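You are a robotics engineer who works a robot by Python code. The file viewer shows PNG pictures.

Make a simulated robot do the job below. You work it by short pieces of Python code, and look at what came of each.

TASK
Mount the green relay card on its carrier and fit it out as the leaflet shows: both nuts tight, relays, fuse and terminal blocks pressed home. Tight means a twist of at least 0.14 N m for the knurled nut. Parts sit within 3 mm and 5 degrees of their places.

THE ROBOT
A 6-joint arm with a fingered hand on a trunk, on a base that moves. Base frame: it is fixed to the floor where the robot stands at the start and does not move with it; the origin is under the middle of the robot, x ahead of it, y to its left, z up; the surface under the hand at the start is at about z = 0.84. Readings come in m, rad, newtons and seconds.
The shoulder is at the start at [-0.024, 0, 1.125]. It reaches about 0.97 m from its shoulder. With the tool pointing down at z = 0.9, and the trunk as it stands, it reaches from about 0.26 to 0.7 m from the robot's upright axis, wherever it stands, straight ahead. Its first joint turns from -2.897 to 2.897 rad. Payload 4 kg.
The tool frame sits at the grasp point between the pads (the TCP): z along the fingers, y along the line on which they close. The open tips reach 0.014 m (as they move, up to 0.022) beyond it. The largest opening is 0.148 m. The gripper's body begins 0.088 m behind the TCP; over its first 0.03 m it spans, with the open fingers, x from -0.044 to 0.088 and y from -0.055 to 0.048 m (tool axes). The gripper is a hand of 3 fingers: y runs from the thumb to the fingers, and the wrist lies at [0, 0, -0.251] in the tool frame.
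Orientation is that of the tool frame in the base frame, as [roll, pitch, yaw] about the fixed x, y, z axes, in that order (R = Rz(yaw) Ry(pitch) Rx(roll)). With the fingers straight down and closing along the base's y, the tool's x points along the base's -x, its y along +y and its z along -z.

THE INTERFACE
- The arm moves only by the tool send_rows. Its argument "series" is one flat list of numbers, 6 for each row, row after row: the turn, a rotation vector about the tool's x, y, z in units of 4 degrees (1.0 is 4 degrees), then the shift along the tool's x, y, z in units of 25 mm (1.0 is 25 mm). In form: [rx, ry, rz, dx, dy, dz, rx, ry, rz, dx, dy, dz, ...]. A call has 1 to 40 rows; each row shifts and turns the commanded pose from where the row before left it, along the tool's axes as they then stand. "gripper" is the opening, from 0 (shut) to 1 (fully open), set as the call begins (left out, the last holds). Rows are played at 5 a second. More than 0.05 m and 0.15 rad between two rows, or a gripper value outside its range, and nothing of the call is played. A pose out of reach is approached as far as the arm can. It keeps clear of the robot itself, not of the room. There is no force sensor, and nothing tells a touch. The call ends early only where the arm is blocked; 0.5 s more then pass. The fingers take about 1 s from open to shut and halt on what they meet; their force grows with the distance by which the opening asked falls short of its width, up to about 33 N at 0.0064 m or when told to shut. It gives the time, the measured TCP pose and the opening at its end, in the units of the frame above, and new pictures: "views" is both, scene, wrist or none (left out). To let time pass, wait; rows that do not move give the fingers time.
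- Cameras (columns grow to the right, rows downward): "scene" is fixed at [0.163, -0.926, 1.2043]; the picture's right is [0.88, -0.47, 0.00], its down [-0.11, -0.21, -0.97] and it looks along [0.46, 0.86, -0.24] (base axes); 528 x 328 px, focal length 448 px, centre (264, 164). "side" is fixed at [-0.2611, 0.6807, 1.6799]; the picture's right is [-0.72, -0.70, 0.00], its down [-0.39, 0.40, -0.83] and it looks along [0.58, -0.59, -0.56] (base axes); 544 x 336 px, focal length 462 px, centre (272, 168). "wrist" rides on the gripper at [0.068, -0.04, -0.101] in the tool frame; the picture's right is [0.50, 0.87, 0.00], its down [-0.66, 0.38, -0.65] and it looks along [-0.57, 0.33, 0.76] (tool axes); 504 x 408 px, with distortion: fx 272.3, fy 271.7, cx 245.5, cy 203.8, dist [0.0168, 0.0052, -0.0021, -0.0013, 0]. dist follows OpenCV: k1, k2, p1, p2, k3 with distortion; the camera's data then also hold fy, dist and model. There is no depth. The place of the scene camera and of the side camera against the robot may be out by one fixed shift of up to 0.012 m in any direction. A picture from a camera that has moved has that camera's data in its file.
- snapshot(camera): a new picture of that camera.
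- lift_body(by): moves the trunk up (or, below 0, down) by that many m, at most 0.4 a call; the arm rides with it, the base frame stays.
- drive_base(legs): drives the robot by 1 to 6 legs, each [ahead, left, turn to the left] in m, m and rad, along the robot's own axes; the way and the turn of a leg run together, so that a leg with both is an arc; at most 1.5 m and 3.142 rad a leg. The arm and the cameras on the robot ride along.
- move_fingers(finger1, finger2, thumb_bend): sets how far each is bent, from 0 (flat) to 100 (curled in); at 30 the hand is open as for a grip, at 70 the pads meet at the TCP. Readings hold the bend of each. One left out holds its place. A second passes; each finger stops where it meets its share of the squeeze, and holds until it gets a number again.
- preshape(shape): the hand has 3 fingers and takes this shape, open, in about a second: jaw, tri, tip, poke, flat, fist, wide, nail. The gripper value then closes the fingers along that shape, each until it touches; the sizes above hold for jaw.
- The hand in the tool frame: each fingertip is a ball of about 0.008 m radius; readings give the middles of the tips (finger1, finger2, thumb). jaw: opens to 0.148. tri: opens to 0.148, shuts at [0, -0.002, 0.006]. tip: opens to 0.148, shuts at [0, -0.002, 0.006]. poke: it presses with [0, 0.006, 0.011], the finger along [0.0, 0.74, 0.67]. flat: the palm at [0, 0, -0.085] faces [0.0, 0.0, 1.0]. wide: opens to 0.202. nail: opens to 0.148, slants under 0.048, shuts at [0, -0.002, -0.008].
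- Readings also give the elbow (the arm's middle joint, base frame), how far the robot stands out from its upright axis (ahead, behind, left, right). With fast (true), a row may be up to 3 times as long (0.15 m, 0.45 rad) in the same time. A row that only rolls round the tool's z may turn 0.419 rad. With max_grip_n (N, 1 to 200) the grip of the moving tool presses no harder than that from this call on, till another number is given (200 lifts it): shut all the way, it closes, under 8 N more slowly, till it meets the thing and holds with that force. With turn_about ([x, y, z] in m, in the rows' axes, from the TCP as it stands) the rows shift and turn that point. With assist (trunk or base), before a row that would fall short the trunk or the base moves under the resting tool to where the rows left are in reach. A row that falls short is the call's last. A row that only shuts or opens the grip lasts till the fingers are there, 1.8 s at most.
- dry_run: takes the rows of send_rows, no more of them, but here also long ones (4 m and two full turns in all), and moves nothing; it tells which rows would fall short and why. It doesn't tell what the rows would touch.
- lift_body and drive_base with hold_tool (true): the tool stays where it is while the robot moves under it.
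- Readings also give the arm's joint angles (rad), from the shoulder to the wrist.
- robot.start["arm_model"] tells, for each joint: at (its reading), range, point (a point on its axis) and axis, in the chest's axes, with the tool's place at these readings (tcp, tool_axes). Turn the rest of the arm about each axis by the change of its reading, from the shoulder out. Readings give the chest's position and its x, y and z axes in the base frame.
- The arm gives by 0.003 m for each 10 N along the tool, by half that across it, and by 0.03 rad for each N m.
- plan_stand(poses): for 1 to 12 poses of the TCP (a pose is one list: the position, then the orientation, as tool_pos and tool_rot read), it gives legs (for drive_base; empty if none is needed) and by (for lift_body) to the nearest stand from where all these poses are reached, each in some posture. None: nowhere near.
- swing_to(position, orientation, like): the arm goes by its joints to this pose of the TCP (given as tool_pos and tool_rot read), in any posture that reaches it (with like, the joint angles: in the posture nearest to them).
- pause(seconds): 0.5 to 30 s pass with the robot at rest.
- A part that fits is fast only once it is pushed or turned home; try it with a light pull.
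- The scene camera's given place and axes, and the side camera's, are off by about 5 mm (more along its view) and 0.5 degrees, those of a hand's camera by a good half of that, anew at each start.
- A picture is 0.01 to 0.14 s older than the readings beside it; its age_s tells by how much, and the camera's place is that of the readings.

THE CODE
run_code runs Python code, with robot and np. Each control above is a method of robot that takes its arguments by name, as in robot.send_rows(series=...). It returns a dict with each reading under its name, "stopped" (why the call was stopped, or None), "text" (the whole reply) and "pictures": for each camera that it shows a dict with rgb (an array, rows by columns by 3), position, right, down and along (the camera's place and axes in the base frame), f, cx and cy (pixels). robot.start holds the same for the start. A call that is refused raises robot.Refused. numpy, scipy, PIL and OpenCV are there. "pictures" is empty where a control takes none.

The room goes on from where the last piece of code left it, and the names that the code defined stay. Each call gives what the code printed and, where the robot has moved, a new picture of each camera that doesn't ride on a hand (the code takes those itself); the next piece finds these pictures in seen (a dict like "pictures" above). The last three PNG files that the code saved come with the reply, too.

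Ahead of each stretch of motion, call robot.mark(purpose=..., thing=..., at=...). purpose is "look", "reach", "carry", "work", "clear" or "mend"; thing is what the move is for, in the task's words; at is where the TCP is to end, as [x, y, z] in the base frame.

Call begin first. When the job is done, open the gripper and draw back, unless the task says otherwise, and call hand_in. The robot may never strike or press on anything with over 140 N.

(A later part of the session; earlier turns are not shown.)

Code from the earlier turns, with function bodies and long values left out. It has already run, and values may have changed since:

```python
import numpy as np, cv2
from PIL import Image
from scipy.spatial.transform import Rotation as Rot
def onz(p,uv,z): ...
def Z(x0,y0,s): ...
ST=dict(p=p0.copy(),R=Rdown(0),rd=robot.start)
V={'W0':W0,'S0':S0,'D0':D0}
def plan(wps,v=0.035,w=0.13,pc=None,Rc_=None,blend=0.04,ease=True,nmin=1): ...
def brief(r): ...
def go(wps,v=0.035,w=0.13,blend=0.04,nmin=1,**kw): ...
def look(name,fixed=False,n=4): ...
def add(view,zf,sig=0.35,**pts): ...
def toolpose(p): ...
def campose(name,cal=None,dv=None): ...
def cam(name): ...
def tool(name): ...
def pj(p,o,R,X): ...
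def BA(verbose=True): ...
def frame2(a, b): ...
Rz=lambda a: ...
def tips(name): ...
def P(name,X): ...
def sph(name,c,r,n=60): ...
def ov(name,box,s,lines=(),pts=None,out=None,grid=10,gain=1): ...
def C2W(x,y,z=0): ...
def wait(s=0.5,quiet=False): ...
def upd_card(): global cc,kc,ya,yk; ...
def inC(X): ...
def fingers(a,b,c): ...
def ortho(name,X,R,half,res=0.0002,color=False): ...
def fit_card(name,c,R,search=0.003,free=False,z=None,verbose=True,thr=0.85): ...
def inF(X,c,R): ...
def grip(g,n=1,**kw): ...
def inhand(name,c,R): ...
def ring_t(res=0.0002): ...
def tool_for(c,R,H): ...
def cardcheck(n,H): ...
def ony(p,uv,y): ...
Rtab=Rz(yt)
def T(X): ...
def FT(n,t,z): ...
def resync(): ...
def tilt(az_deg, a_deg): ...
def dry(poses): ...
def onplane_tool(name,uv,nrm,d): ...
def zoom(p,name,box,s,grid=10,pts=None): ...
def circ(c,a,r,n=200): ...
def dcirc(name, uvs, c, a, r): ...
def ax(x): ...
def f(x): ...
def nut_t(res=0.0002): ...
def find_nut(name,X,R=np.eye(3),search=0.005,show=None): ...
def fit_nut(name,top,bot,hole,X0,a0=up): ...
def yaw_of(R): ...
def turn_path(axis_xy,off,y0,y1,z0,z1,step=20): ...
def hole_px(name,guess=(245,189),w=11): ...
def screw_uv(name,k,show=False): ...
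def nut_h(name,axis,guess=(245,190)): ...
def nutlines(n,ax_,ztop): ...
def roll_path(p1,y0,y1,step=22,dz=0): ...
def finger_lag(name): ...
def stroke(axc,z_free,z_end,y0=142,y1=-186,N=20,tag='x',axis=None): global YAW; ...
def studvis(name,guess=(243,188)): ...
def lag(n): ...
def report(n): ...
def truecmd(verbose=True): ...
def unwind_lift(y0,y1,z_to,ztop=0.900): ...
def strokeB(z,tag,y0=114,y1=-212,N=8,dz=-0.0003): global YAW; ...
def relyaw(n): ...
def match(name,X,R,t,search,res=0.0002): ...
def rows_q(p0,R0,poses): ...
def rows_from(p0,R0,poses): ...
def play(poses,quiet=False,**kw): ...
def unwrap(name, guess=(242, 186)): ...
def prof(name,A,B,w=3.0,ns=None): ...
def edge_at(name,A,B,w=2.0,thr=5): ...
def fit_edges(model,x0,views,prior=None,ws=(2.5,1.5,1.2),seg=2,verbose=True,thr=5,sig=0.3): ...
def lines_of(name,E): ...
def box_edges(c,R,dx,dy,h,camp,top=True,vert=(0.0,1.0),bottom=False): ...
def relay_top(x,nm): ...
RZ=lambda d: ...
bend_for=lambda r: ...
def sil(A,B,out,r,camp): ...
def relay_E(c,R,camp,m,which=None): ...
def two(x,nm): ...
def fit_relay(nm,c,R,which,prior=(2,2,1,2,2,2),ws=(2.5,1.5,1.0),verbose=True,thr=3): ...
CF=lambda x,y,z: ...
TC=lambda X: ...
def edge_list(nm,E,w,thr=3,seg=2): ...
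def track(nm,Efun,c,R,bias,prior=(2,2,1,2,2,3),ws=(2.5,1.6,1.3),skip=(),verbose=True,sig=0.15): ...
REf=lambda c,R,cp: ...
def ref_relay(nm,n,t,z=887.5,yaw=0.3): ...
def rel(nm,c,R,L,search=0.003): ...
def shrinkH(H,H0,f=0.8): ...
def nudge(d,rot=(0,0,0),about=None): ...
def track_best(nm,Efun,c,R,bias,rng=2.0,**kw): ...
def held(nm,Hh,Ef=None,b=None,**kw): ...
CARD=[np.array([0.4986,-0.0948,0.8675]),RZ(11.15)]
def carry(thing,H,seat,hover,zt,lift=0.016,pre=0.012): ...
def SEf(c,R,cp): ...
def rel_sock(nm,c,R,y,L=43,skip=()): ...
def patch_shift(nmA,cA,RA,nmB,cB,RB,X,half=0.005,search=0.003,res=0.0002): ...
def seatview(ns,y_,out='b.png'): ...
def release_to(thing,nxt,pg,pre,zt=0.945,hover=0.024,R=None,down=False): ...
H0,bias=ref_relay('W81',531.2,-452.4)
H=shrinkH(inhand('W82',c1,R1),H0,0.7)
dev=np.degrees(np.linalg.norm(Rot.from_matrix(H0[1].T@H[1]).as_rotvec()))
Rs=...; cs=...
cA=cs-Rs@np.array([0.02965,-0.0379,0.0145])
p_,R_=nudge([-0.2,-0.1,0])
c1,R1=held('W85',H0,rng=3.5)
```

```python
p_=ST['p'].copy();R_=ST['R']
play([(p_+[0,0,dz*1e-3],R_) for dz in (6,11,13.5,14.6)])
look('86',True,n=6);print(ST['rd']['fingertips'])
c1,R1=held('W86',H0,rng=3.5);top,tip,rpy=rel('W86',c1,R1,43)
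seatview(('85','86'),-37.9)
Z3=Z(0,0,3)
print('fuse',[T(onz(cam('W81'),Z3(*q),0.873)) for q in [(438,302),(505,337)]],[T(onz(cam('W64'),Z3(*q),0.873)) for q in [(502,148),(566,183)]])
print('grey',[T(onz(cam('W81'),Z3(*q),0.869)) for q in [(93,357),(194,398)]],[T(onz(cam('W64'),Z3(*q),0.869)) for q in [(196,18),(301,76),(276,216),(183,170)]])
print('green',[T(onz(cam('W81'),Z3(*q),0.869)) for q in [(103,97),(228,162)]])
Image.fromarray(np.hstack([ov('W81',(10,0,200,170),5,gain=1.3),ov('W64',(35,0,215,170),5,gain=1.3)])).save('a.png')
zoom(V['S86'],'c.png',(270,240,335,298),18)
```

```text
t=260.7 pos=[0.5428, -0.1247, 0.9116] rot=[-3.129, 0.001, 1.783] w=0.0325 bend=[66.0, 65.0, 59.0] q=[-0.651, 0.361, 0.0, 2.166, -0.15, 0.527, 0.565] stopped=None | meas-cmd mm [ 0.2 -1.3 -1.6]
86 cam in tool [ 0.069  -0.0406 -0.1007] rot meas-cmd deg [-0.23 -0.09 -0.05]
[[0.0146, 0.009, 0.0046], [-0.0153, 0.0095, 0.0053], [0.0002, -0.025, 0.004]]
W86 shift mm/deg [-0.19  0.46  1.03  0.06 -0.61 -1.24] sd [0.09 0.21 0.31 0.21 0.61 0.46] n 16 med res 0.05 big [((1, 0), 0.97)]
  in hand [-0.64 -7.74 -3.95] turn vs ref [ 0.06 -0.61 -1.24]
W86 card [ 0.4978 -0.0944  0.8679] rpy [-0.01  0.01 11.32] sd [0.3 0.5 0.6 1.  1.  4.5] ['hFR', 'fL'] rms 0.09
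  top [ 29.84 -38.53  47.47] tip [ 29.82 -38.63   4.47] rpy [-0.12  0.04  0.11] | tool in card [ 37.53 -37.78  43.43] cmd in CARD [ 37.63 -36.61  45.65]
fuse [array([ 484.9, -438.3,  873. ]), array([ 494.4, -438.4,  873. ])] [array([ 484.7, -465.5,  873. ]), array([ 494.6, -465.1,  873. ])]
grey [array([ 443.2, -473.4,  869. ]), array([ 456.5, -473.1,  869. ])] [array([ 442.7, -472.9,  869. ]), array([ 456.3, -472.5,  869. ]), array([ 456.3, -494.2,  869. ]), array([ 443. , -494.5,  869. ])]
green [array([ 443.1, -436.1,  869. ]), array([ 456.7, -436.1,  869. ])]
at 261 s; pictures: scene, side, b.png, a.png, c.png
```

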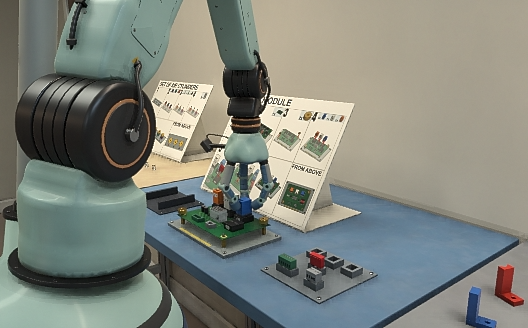

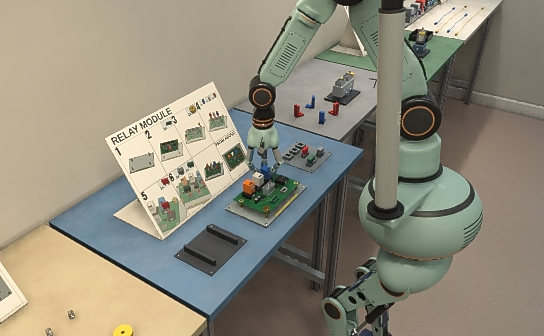

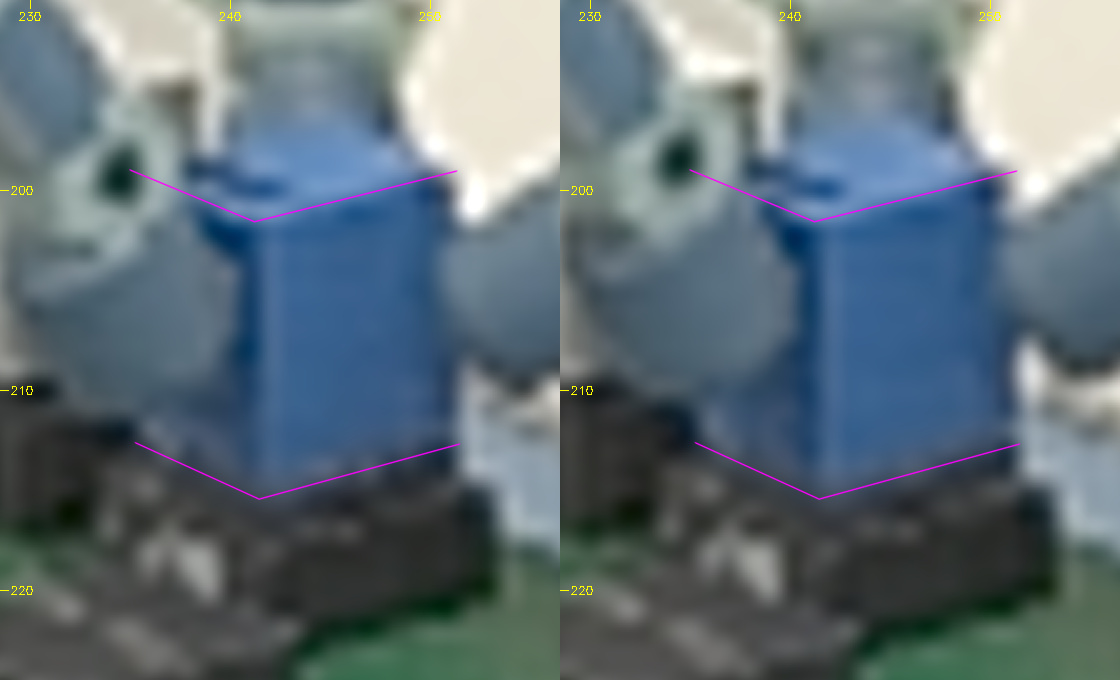

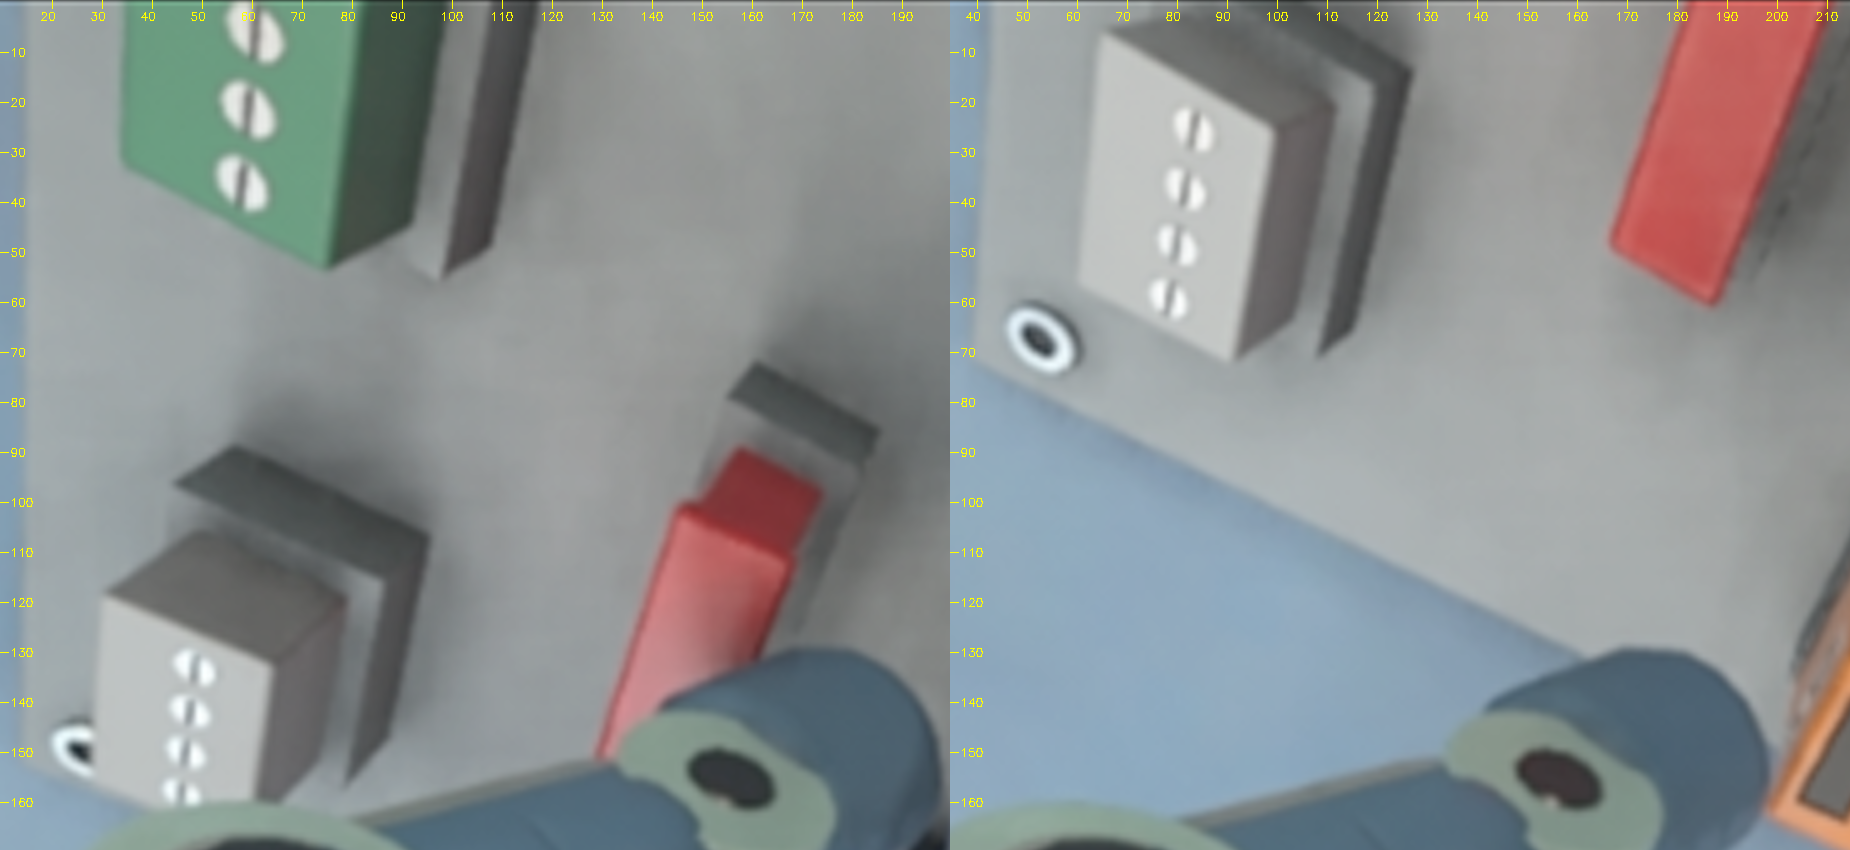

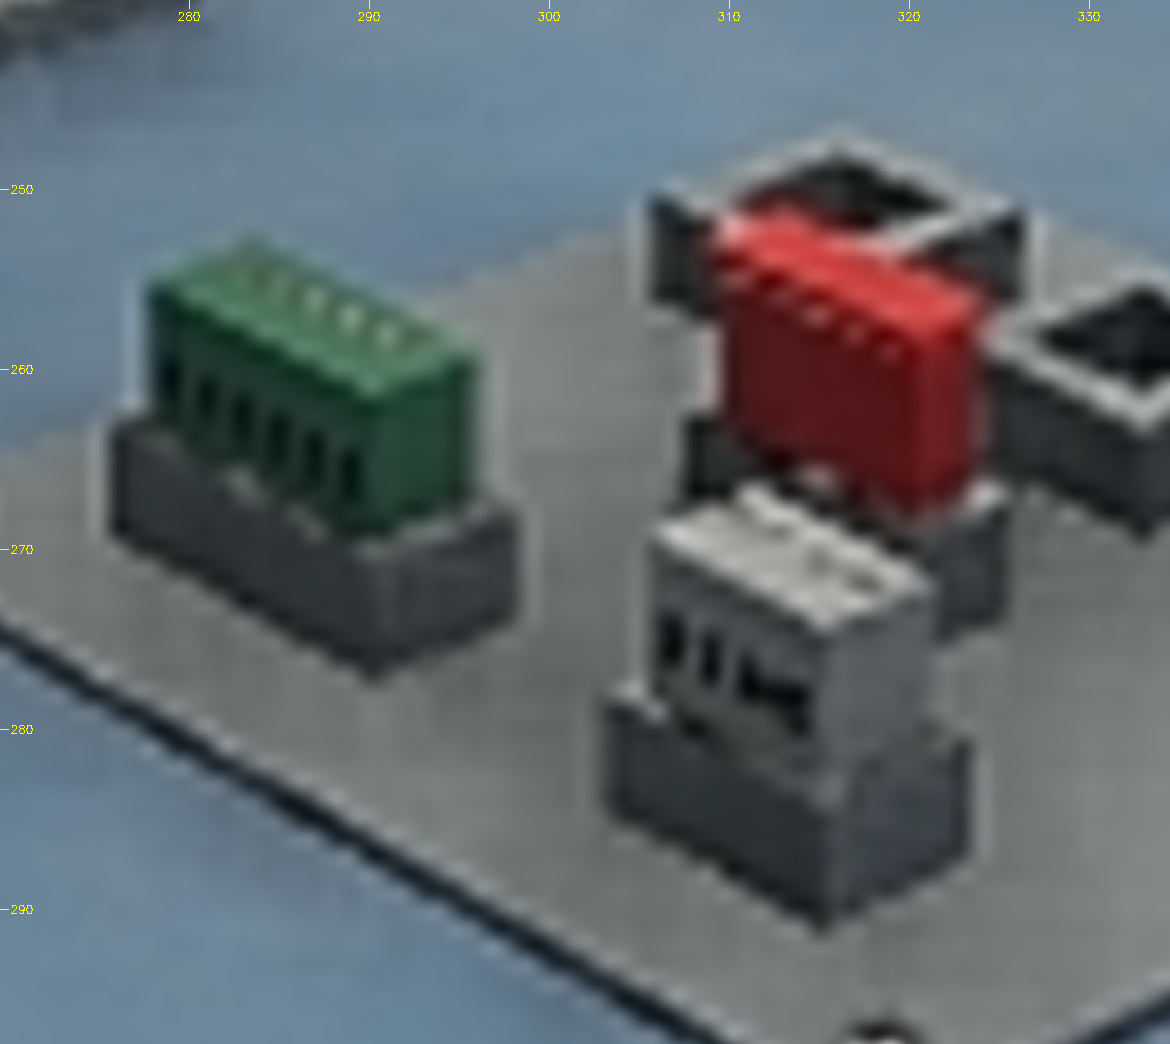

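```python
def rect(c,R,dx,dy,z=0,m=0.0):
    W=lambda x,y:c+R@(np.array([x,y,z])*1e-3);a,b=dx/2,dy/2
    return {'F':(W(-a,-b+m),W(-a,b-m)),'L':(W(-a+m,b),W(a-m,b)),'B':(W(a,b-m),W(a,-b+m)),'R':(W(a-m,-b),W(-a+m,-b))}
sel={'W64':'FRB','W81':'L','W14':'FLBR','S86':'FLBR','W63_3':'LBR','W13':'FLB','D86':'FLBR'}
def ftop(x,nm):
    e=rect(FT(*x[:3]),Rtab@RZ(x[3]),x[4],x[5]);return [e[k] for k in sel[nm]]
xf,ob,res=fit_edges(ftop,[489.7,-452,873,0.3,9.6,27.3],['W64','W81','W14','S86','W63_3','W13'],prior=[2,2,3,0.5,2,2],ws=(1.5,1.2,1.0))
print([(o[0],sel[o[0]][o[1]],round(float(r_),2)) for o,r_ in zip(ob,res)])
def gtop(x,nm):
    e=rect(FT(*x[:3]),Rtab@RZ(x[3]),x[4],x[5]);return [e[k] for k in {'W64':'FLBR','W81':'L','S86':'FLBR'}[nm]]
xg,ob,res=fit_edges(gtop,[449.7,-483.7,869,0.3,13.5,21.8],['W64','W81','S86'],prior=[2,2,3,0.5,2,2],ws=(1.5,1.2,1.0))
ims=[]
Wf=lambda x,y,z:FT(xf[0]+x,xf[1]+y,z)
Ls=lines_of('S86',list(rect(FT(*xf[:3]),Rtab,xf[4],xf[5]).values()))+lines_of('S86',[(Wf(-4,12.5,856),Wf(-4,-12.5,856)),(Wf(-4,-12.5,856),Wf(4,-12.5,856)),(Wf(-4,-12.5,856),Wf(-4,-12.5,870))])
Ls+=lines_of('S86',list(rect(FT(*xg[:3]),Rtab,xg[4],xg[5]).values()))+lines_of('S86',[rect(FT(xg[0],xg[1],855),Rtab,xg[4],xg[5])[k] for k in 'FR'])
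a=ov('S86',(298,245,332,295),16,lines=Ls,gain=1.3)
Ls=lines_of('W81',list(rect(FT(*xf[:3]),Rtab,xf[4],xf[5]).values()))+lines_of('W81',[(Wf(-4,12.5,856),Wf(4,12.5,856)),(Wf(-4,12.5,856),Wf(-4,12.5,870)),(Wf(4,12.5,856),Wf(4,12.5,870))])
Ls+=lines_of('W81',list(rect(FT(*xg[:3]),Rtab,xg[4],xg[5]).values()))+lines_of('W81',[rect(FT(xg[0],xg[1],855),Rtab,xg[4],xg[5])[k] for k in 'LB'])
b=ov('W81',(25,65,195,165),8,lines=Ls,gain=1.3)
Image.fromarray(np.hstack([a,b])).save('a.png')
```

```text
x [ 489.6  -452.12  873.6     0.29    9.22   27.04] sd [0.11 0.1  0.15 0.47 0.22 0.16] n 33 rms 0.42
[('W64', 'F', 0.0), ('W64', 'R', -0.04), ('W64', 'R', -0.17), ('W64', 'B', -0.43), ('W64', 'B', -0.52), ('W81', 'L', -0.37), ('W81', 'L', 0.15), ('W14', 'F', 0.33), ('W14', 'F', 0.26), ('W14', 'L', -0.04), ('W14', 'L', -0.04), ('W14', 'B', 0.2), ('W14', 'B', 0.25), ('W14', 'R', 0.19), ('W14', 'R', 0.25), ('S86', 'F', -0.1), ('S86', 'F', -0.08), ('S86', 'L', -0.97), ('S86', 'L', 0.21), ('S86', 'B', 0.82), ('S86', 'B', 0.44), ('S86', 'R', 0.15), ('S86', 'R', 0.26), ('W63_3', 'L', 0.34), ('W63_3', 'L', 0.45), ('W63_3', 'B', 0.73), ('W63_3', 'B', 0.53), ('W63_3', 'R', 0.22), ('W63_3', 'R', 0.23), ('W13', 'F', -0.31), ('W13', 'L', -0.39), ('W13', 'L', 0.56), ('W13', 'B', 0.99)]
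x [ 449.7  -483.55  869.68    0.22   13.39   21.67] sd [0.09 0.11 0.19 0.41 0.12 0.14] n 18 rms 0.3
at 261 s; pictures: a.png
```

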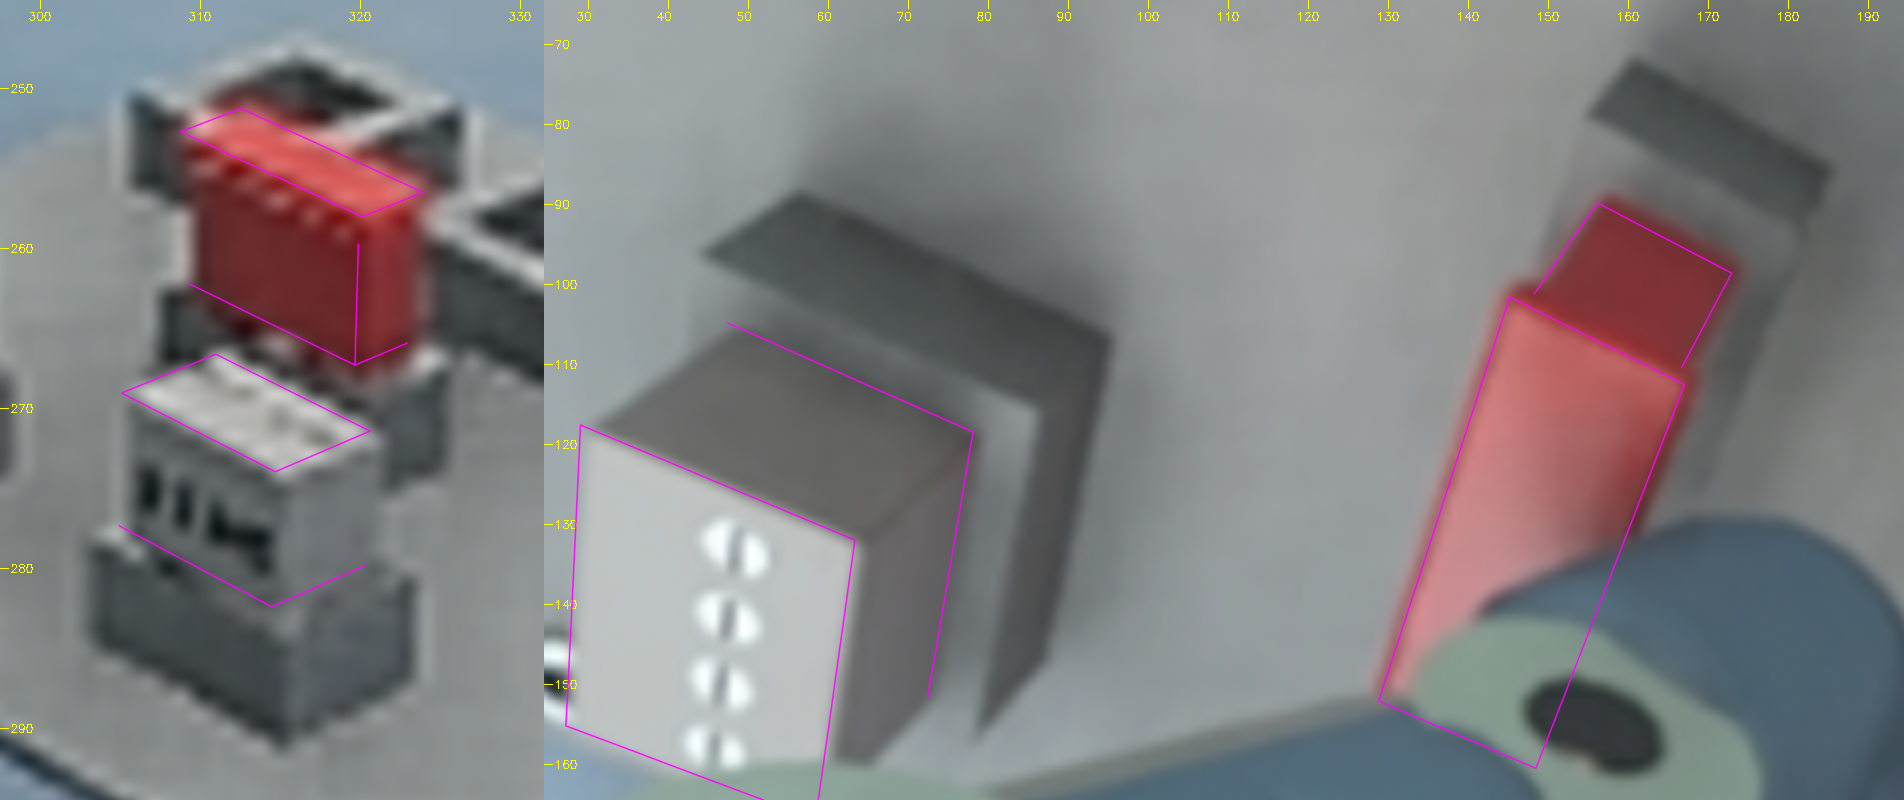

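```python
pg=FT(489.6+1.5,-452.1,873.6)
release_to("blue relay","red fuse",pg,(21.5,21.5,30.5),zt=0.94,hover=0.022)
fingers(None,None,bend_for(15.5))
look('87',True,n=6)
print(T(tool('W87')[0]),T(ST['p']))
Ls=lines_of('W87',list(rect(FT(*xf[:3]),Rtab,xf[4],xf[5]).values()))
ov('W87',(160,90,320,230),7,lines=Ls,out='a.png',gain=1.3)
ov('W87',(0,0,504,408),2.5,out='b.png',grid=20)
```

```text
t=261.9 pos=[0.5428, -0.1228, 0.9139] rot=[-3.13, 0.001, 1.782] w=0.0327 bend=[62.0, 62.0, 57.0] q=[-0.651, 0.358, 0.0, 2.164, -0.145, 0.531, 0.562] stopped=None 
 tips [[0.0206, 0.012, 0.0056], [-0.0192, 0.012, 0.007], [0.0001, -0.0327, 0.0062]] | meas-cmd mm [0.2 0.6 0.7]
t=264.3 pos=[0.5701, -0.3475, 0.8961] rot=[-3.139, -0.003, 1.776] w=0.0326 bend=[62.0, 62.0, 57.0] q=[-0.047, 0.295, 0.0, 2.342, -0.01, 0.379, -0.148] stopped=None | meas-cmd mm [-0.4 -0.8  0.5]
t=265.1 pos=[0.5702, -0.3474, 0.8962] rot=[-3.139, -0.001, 1.776] w=0.0204 bend=[62.0, 62.0, 65.0] q=[-0.047, 0.295, 0.0, 2.342, -0.014, 0.379, -0.145] stopped=None 
 tips [[0.0206, 0.012, 0.0056], [-0.0192, 0.012, 0.007], [0.0004, -0.0178, 0.0061]] | meas-cmd mm [-0.3 -0.7  0.6]
87 cam in tool [ 0.0678 -0.0411 -0.101 ] rot meas-cmd deg [0.01 0.11 0.31]
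[ 490.  -453.   895.4] [ 491.1 -452.1  895.6]
at 265 s; pictures: scene, side, a.png, b.png
```

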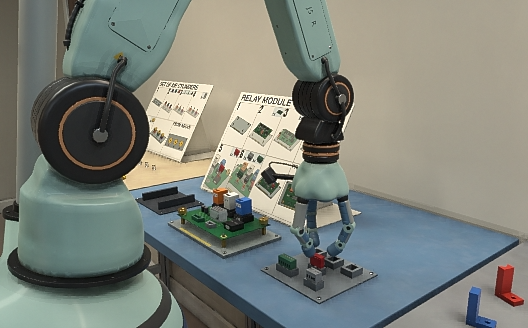

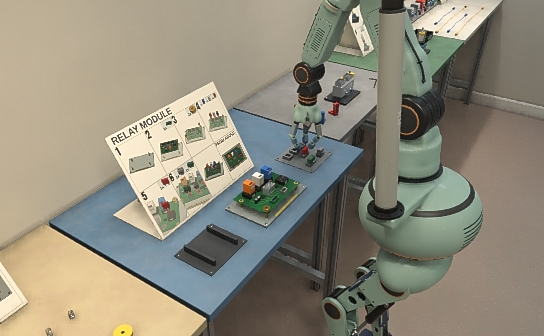

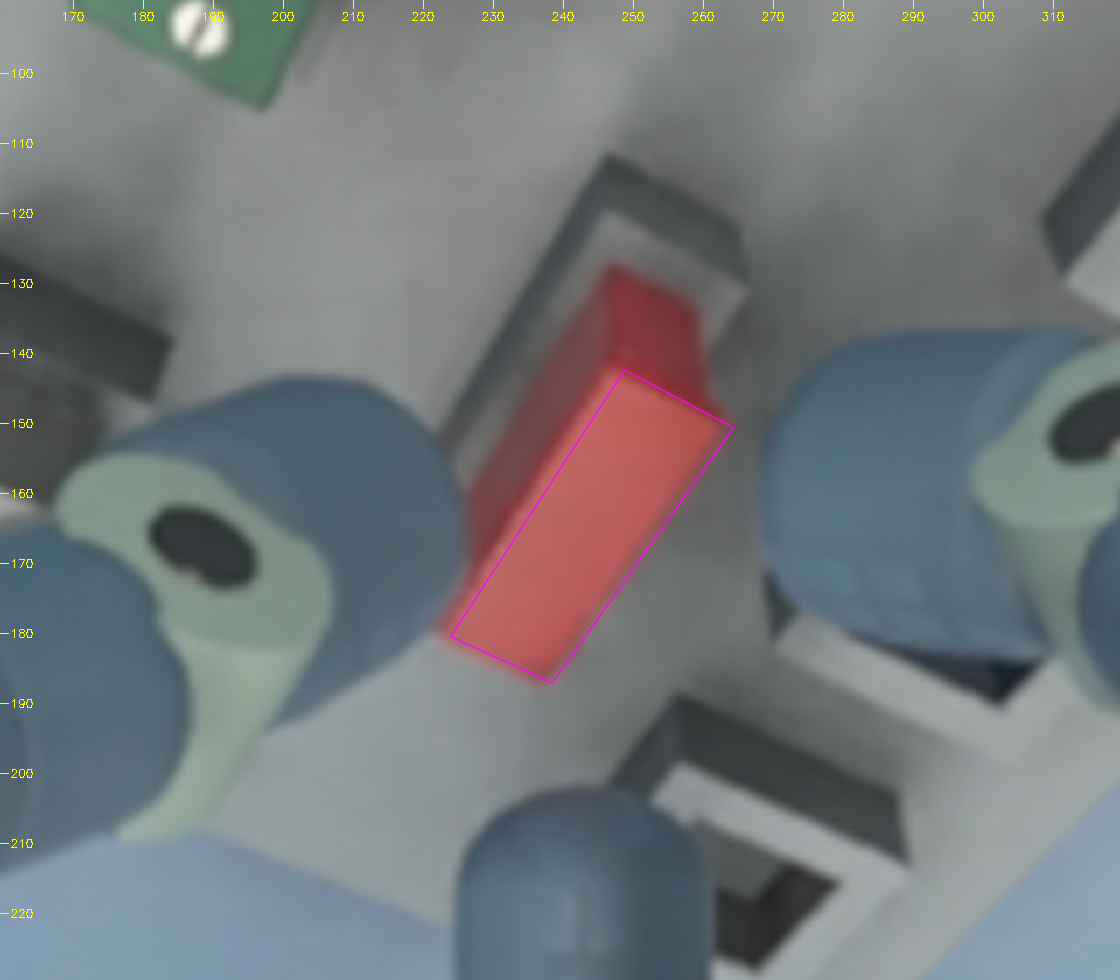

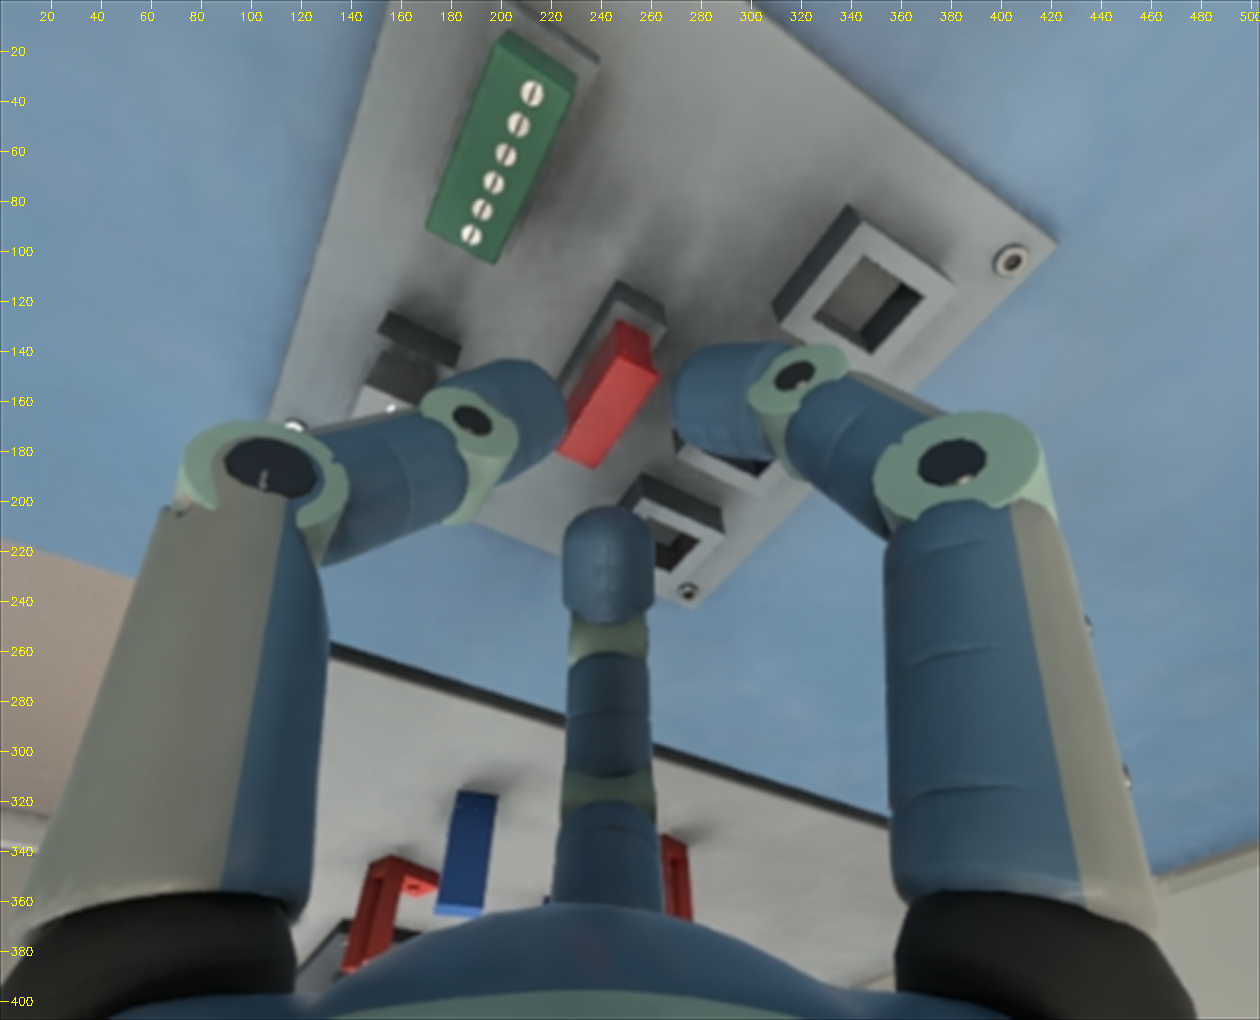

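```python
go([(FT(491.3,-451.8,873.7),None)],v=0.012)
look('88',True,n=6)
print(T(tool('W88')[0]),T(ST['p']))
def fuse_E(c,R,cp,m=(9.4,27,8,25.4,19),which=None):
    dx,dy,bx,by,h=m;W=lambda x,y,z:c+R@(np.array([x,y,z])*1e-3);a,b=dx/2,dy/2;p,q=bx/2,by/2
    E={'back':(W(a,b-1,-0.3),W(a,-b+1,-0.3)),'right':(W(a-.5,-b,-0.3),W(-a+.5,-b,-0.3)),
       'topL':(W(-a+.5,b,-0.2),W(a-.5,b,-0.2)),'topF':(W(-a,-b+1,-0.2),W(-a,b-1,-0.2)),
       'lowL':(W(-p,q,-h),W(p,q,-h)),'lowF':(W(-p,q-0.5,-h),W(-p,q-9,-h)),
       'vBL':(W(p,q,-h+0.5),W(p,q,-6)),'vFL':(W(-p,q,-h+0.5),W(-p,q,-6)),
       'lipL':(W(-a+.5,b,-3),W(a-.5,b,-3))}
    return [E[k] for k in (which or E)]
FW=['back','right','topL','topF','lowL','lowF','vBL','vFL']
def fm(x,nm):
    d=(x[8],x[9],x[10]) if nm=='W87' else (0,0,0)
    return fuse_E(FT(x[0]+d[0],x[1]+d[1],873.6+d[2]),Rtab@RZ(x[2]),None,x[3:8],FW)
x,ob,res=fit_edges(fm,[489.0,-452.3,0.3,9.4,27,8,25.4,19,0,0,0],['W87','W88'],prior=[2,2,0.5,1,1,1,1,0.5,.7,.7,.5],ws=(2,1.5,1.2),thr=2.5)
print([(o[0],FW[o[1]],round(float(r_),2)) for o,r_ in zip(ob,res) if abs(r_)>.35])
xF=x
Image.fromarray(np.hstack([ov('W88',(200,125,290,225),9,gain=1.3),ov('W88',(200,125,290,225),9,lines=lines_of('W88',fm(x,'W88')),gain=1.3)])).save('a.png')
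```

```text
t=266.2 pos=[0.5696, -0.3471, 0.8727] rot=[-3.139, -0.001, 1.776] w=0.0204 bend=[62.0, 62.0, 65.0] q=[-0.047, 0.356, 0.0, 2.344, -0.016, 0.316, -0.141] stopped=None | meas-cmd mm [-1.  -0.8 -1. ]
88 cam in tool [ 0.0678 -0.0387 -0.1024] rot meas-cmd deg [-0.08  0.09  0.33]
[ 490.4 -452.6  873. ] [ 491.3 -451.8  873.7]
x [ 489.29 -452.2     0.94    9.9    27.53    8.47   25.18   19.93   -0.27   -0.47    0.04] sd [0.08 0.09 0.49 0.13 0.15 0.13 0.39 0.4  0.16 0.23 0.42] n 32 rms 0.25
[('W87', 'vFL', -0.9), ('W88', 'vFL', -0.7)]
at 266 s; pictures: scene, side, a.png
```

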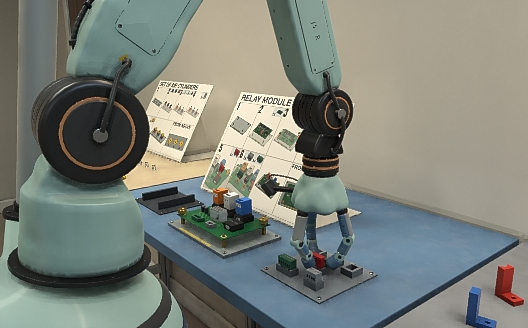

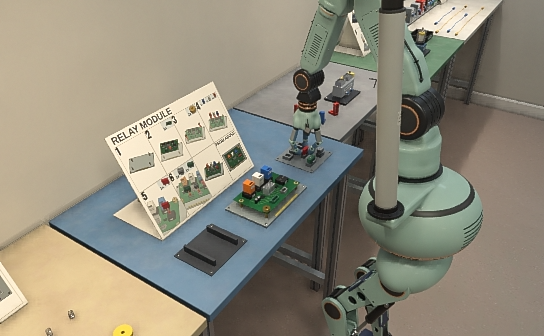

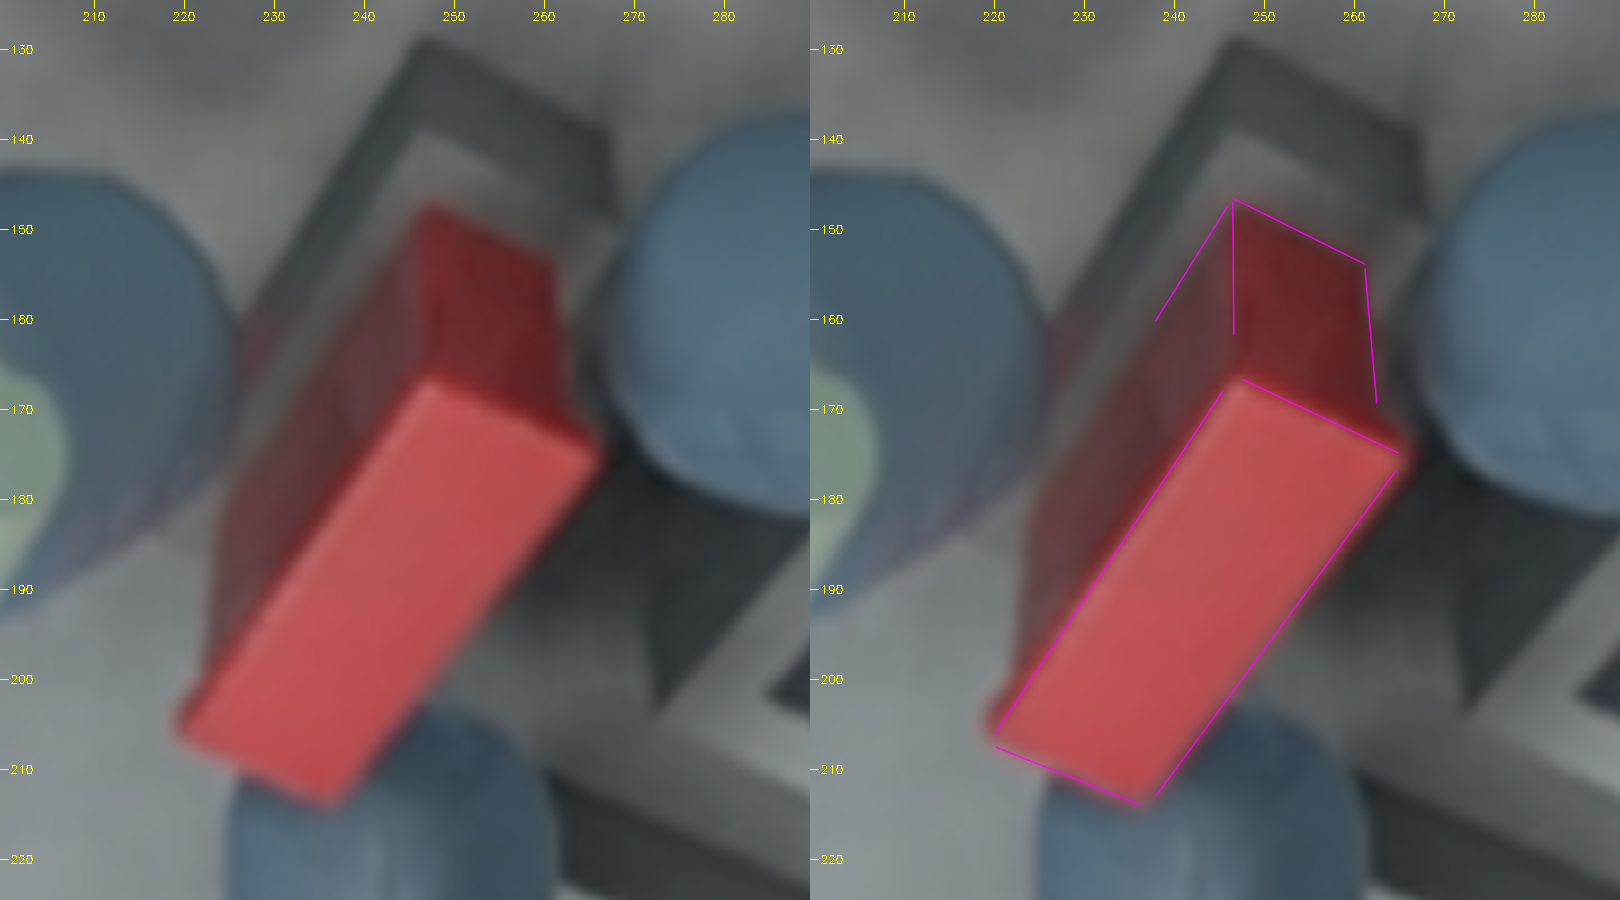

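```python
FM=tuple(xF[3:8])
FEf=lambda c,R,cp:fuse_E(c,R,cp,FM,FW)
cF,RF=FT(xF[0],xF[1],873.6),Rtab@RZ(0.6)
H0=inhand('W88',cF,RF);bias={k:v[0] for k,v in edge_list('W88',FEf(cF,RF,None),1.5,thr=2.5).items()}
grip(0.0,max_grip_n=5)
grip(0.0,max_grip_n=16)
look('89',True,n=6)
c1,R1=held('W89',H0,FEf,rng=3,skip=(6,))
Image.fromarray(np.hstack([ov('W89',(200,125,290,225),9,gain=1.3),ov('W89',(200,125,290,225),9,lines=lines_of('W89',FEf(c1,R1,None)),gain=1.3)])).save('a.png')
zoom(V['S89'],'b.png',(290,230,345,285),14)
```

```text
t=266.9 pos=[0.5694, -0.3471, 0.8731] rot=[-3.139, -0.001, 1.776] w=0.0107 bend=[64.0, 64.0, 69.0] q=[-0.047, 0.354, 0.0, 2.344, -0.016, 0.316, -0.143] stopped=None 
 tips [[0.0163, 0.0092, 0.0069], [-0.0164, 0.0088, 0.0069], [-0.0002, -0.0119, 0.0076]] | meas-cmd mm [-1.2 -0.8 -0.6]
t=267.6 pos=[0.5695, -0.3472, 0.8728] rot=[-3.139, -0.001, 1.776] w=0.0137 bend=[70.0, 70.0, 67.0] q=[-0.047, 0.356, 0.0, 2.344, -0.016, 0.316, -0.143] stopped=None 
 tips [[0.008, 0.007, 0.0031], [-0.0075, 0.0077, 0.0024], [-0.0008, -0.0115, 0.0055]] | meas-cmd mm [-1.1 -0.9 -0.9]
89 cam in tool [ 0.0678 -0.0388 -0.1025] rot meas-cmd deg [-0.07  0.08  0.33]
W89 shift mm/deg [-0.18  0.4   0.28  1.13  1.35  0.05] sd [0.11 0.18 0.28 0.27 0.32 0.54] n 14 med res 0.07 big [((4, 1), -0.86), ((7, 0), -0.55), ((7, 1), -1.17)]
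  in hand [-1.04 -3.07 -1.48] turn vs ref [1.13 1.35 0.05]
at 268 s; pictures: scene, side, a.png, b.png
```

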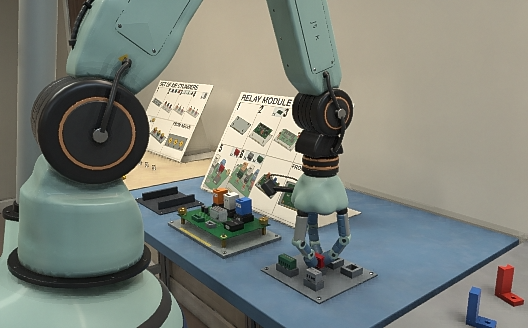

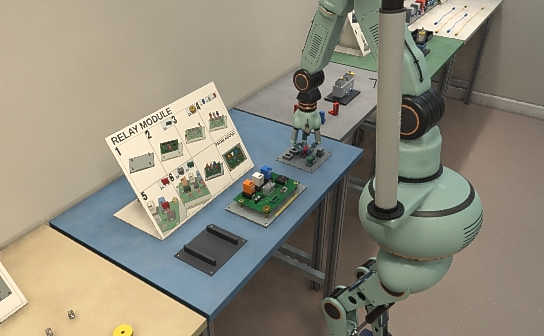

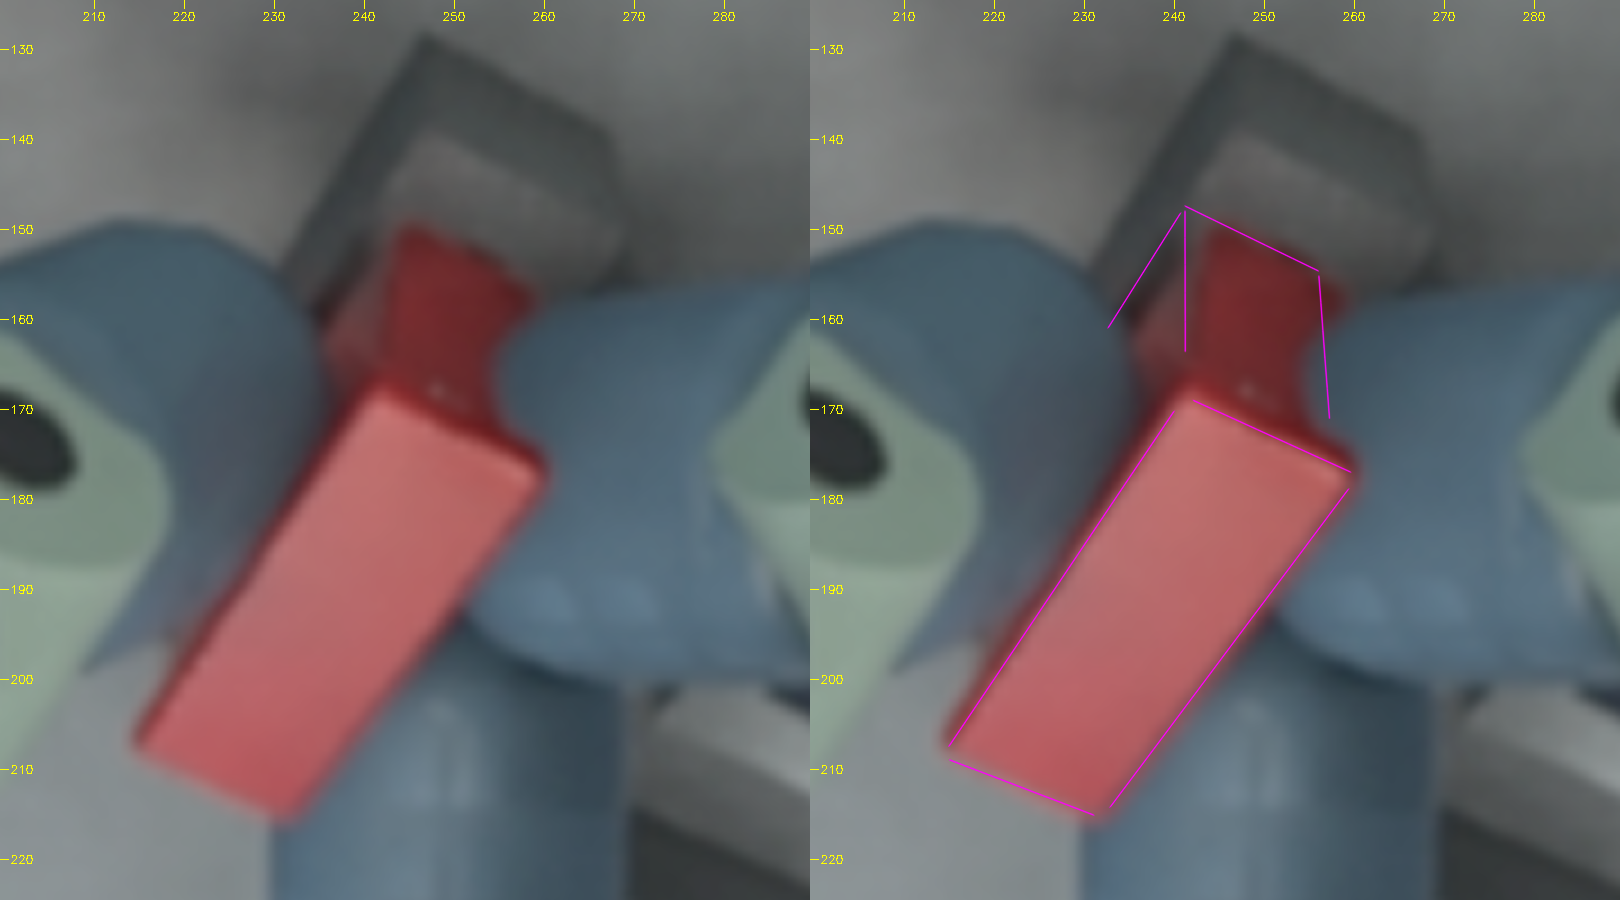

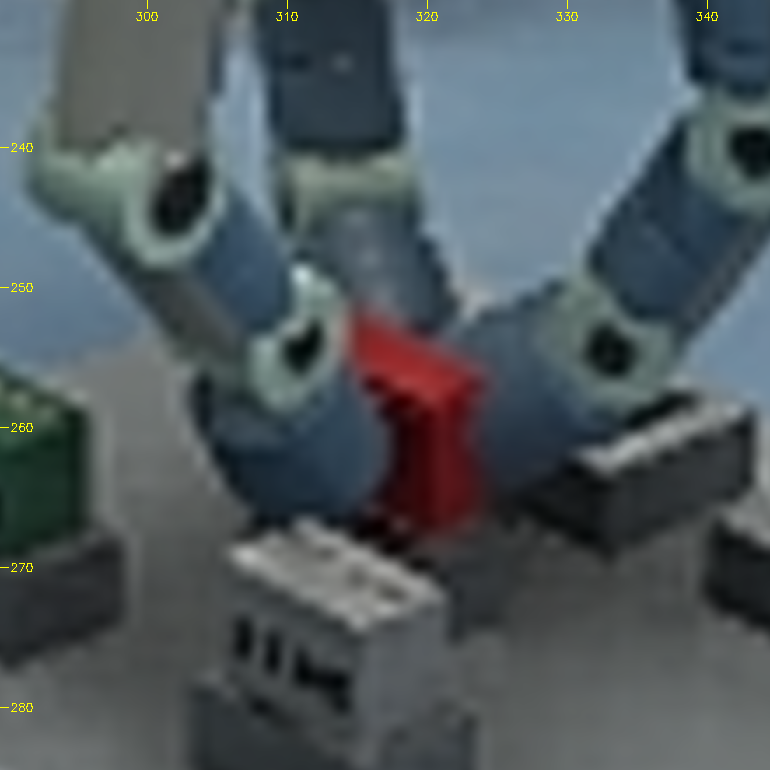

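```python
def held2(nm,Hh,Ef,b,skip=(),rng=3,tl=(-10,4),rl=(-4,4),prior=(2,2,0.8,3,3,3)):
    t_,Rt2=tool(nm);c,R=t_+Rt2@Hh[0],Rt2@Hh[1];cp=cam(nm);cand=[]
    def score(c_,R_,idx=None):
        E=Ef(c_,R_,cp['position']);ob=edge_list(nm,E,1.5,thr=2.5)
        return sum(np.exp(-((v[0]-b[k])/0.7)**2) for k,v in ob.items() if k in b and k[0] not in skip and (idx is None or k[0] in idx))
    cb=max(((score(c+(a*cp['right']+b_*cp['down'])*1e-3,R,(0,1,2,3)),a,b_) for a in np.arange(-rng,rng+.1,.5) for b_ in np.arange(-rng,rng+.1,.5)))
    c=c+(cb[1]*cp['right']+cb[2]*cp['down'])*1e-3
    rb=max(((score(c,R@Rot.from_rotvec(np.radians([r_,p_,0])).as_matrix()),r_,p_) for r_ in np.arange(rl[0],rl[1]+.1,2) for p_ in np.arange(tl[0],tl[1]+.1,1.0)))
    R=R@Rot.from_rotvec(np.radians([rb[1],rb[2],0])).as_matrix()
    c,R=track(nm,Ef,c,R,b,prior=prior,ws=(1.8,1.4,1.3),skip=skip)
    h=inhand(nm,c,R);print('  in hand',np.round(h[0]*1e3,2),'turn vs ref',np.round(np.degrees(Rot.from_matrix(H0[1].T@h[1]).as_rotvec()),2),'top',T(c))
    return c,R
c1,R1=held2('W89',H0,FEf,bias,skip=(6,))
a=ov('W89',(200,125,290,225),9,lines=lines_of('W89',FEf(c1,R1,None)),gain=1.3)
W=lambda x,y,z:c1+R1@(np.array([x,y,z])*1e-3)
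b=ov('S89',(305,243,335,273),30,lines=[P('S89',np.array([W(-4.2,-12.6,-3),W(-4.2,-12.6,-20),W(4.2,-12.6,-20),W(4.2,-12.6,-3)])),P('S89',np.array([W(-5,13.7,0),W(-5,-13.7,0),W(5,-13.7,0),W(5,13.7,0)]))],gain=1.6)
Image.fromarray(np.hstack([a,b])).save('a.png')
```

```text
W89 shift mm/deg [-0.18  0.4   0.25 -0.85 -0.61  0.05] sd [0.12 0.19 0.27 0.27 0.32 0.55] n 14 med res 0.07 big [((4, 1), -0.86), ((7, 0), -0.58), ((7, 1), -1.18)]
  in hand [-1.05 -3.06 -1.47] turn vs ref [1.15 1.39 0.05] top [ 487.2 -453.7  874.6]
at 268 s; pictures: a.png
```

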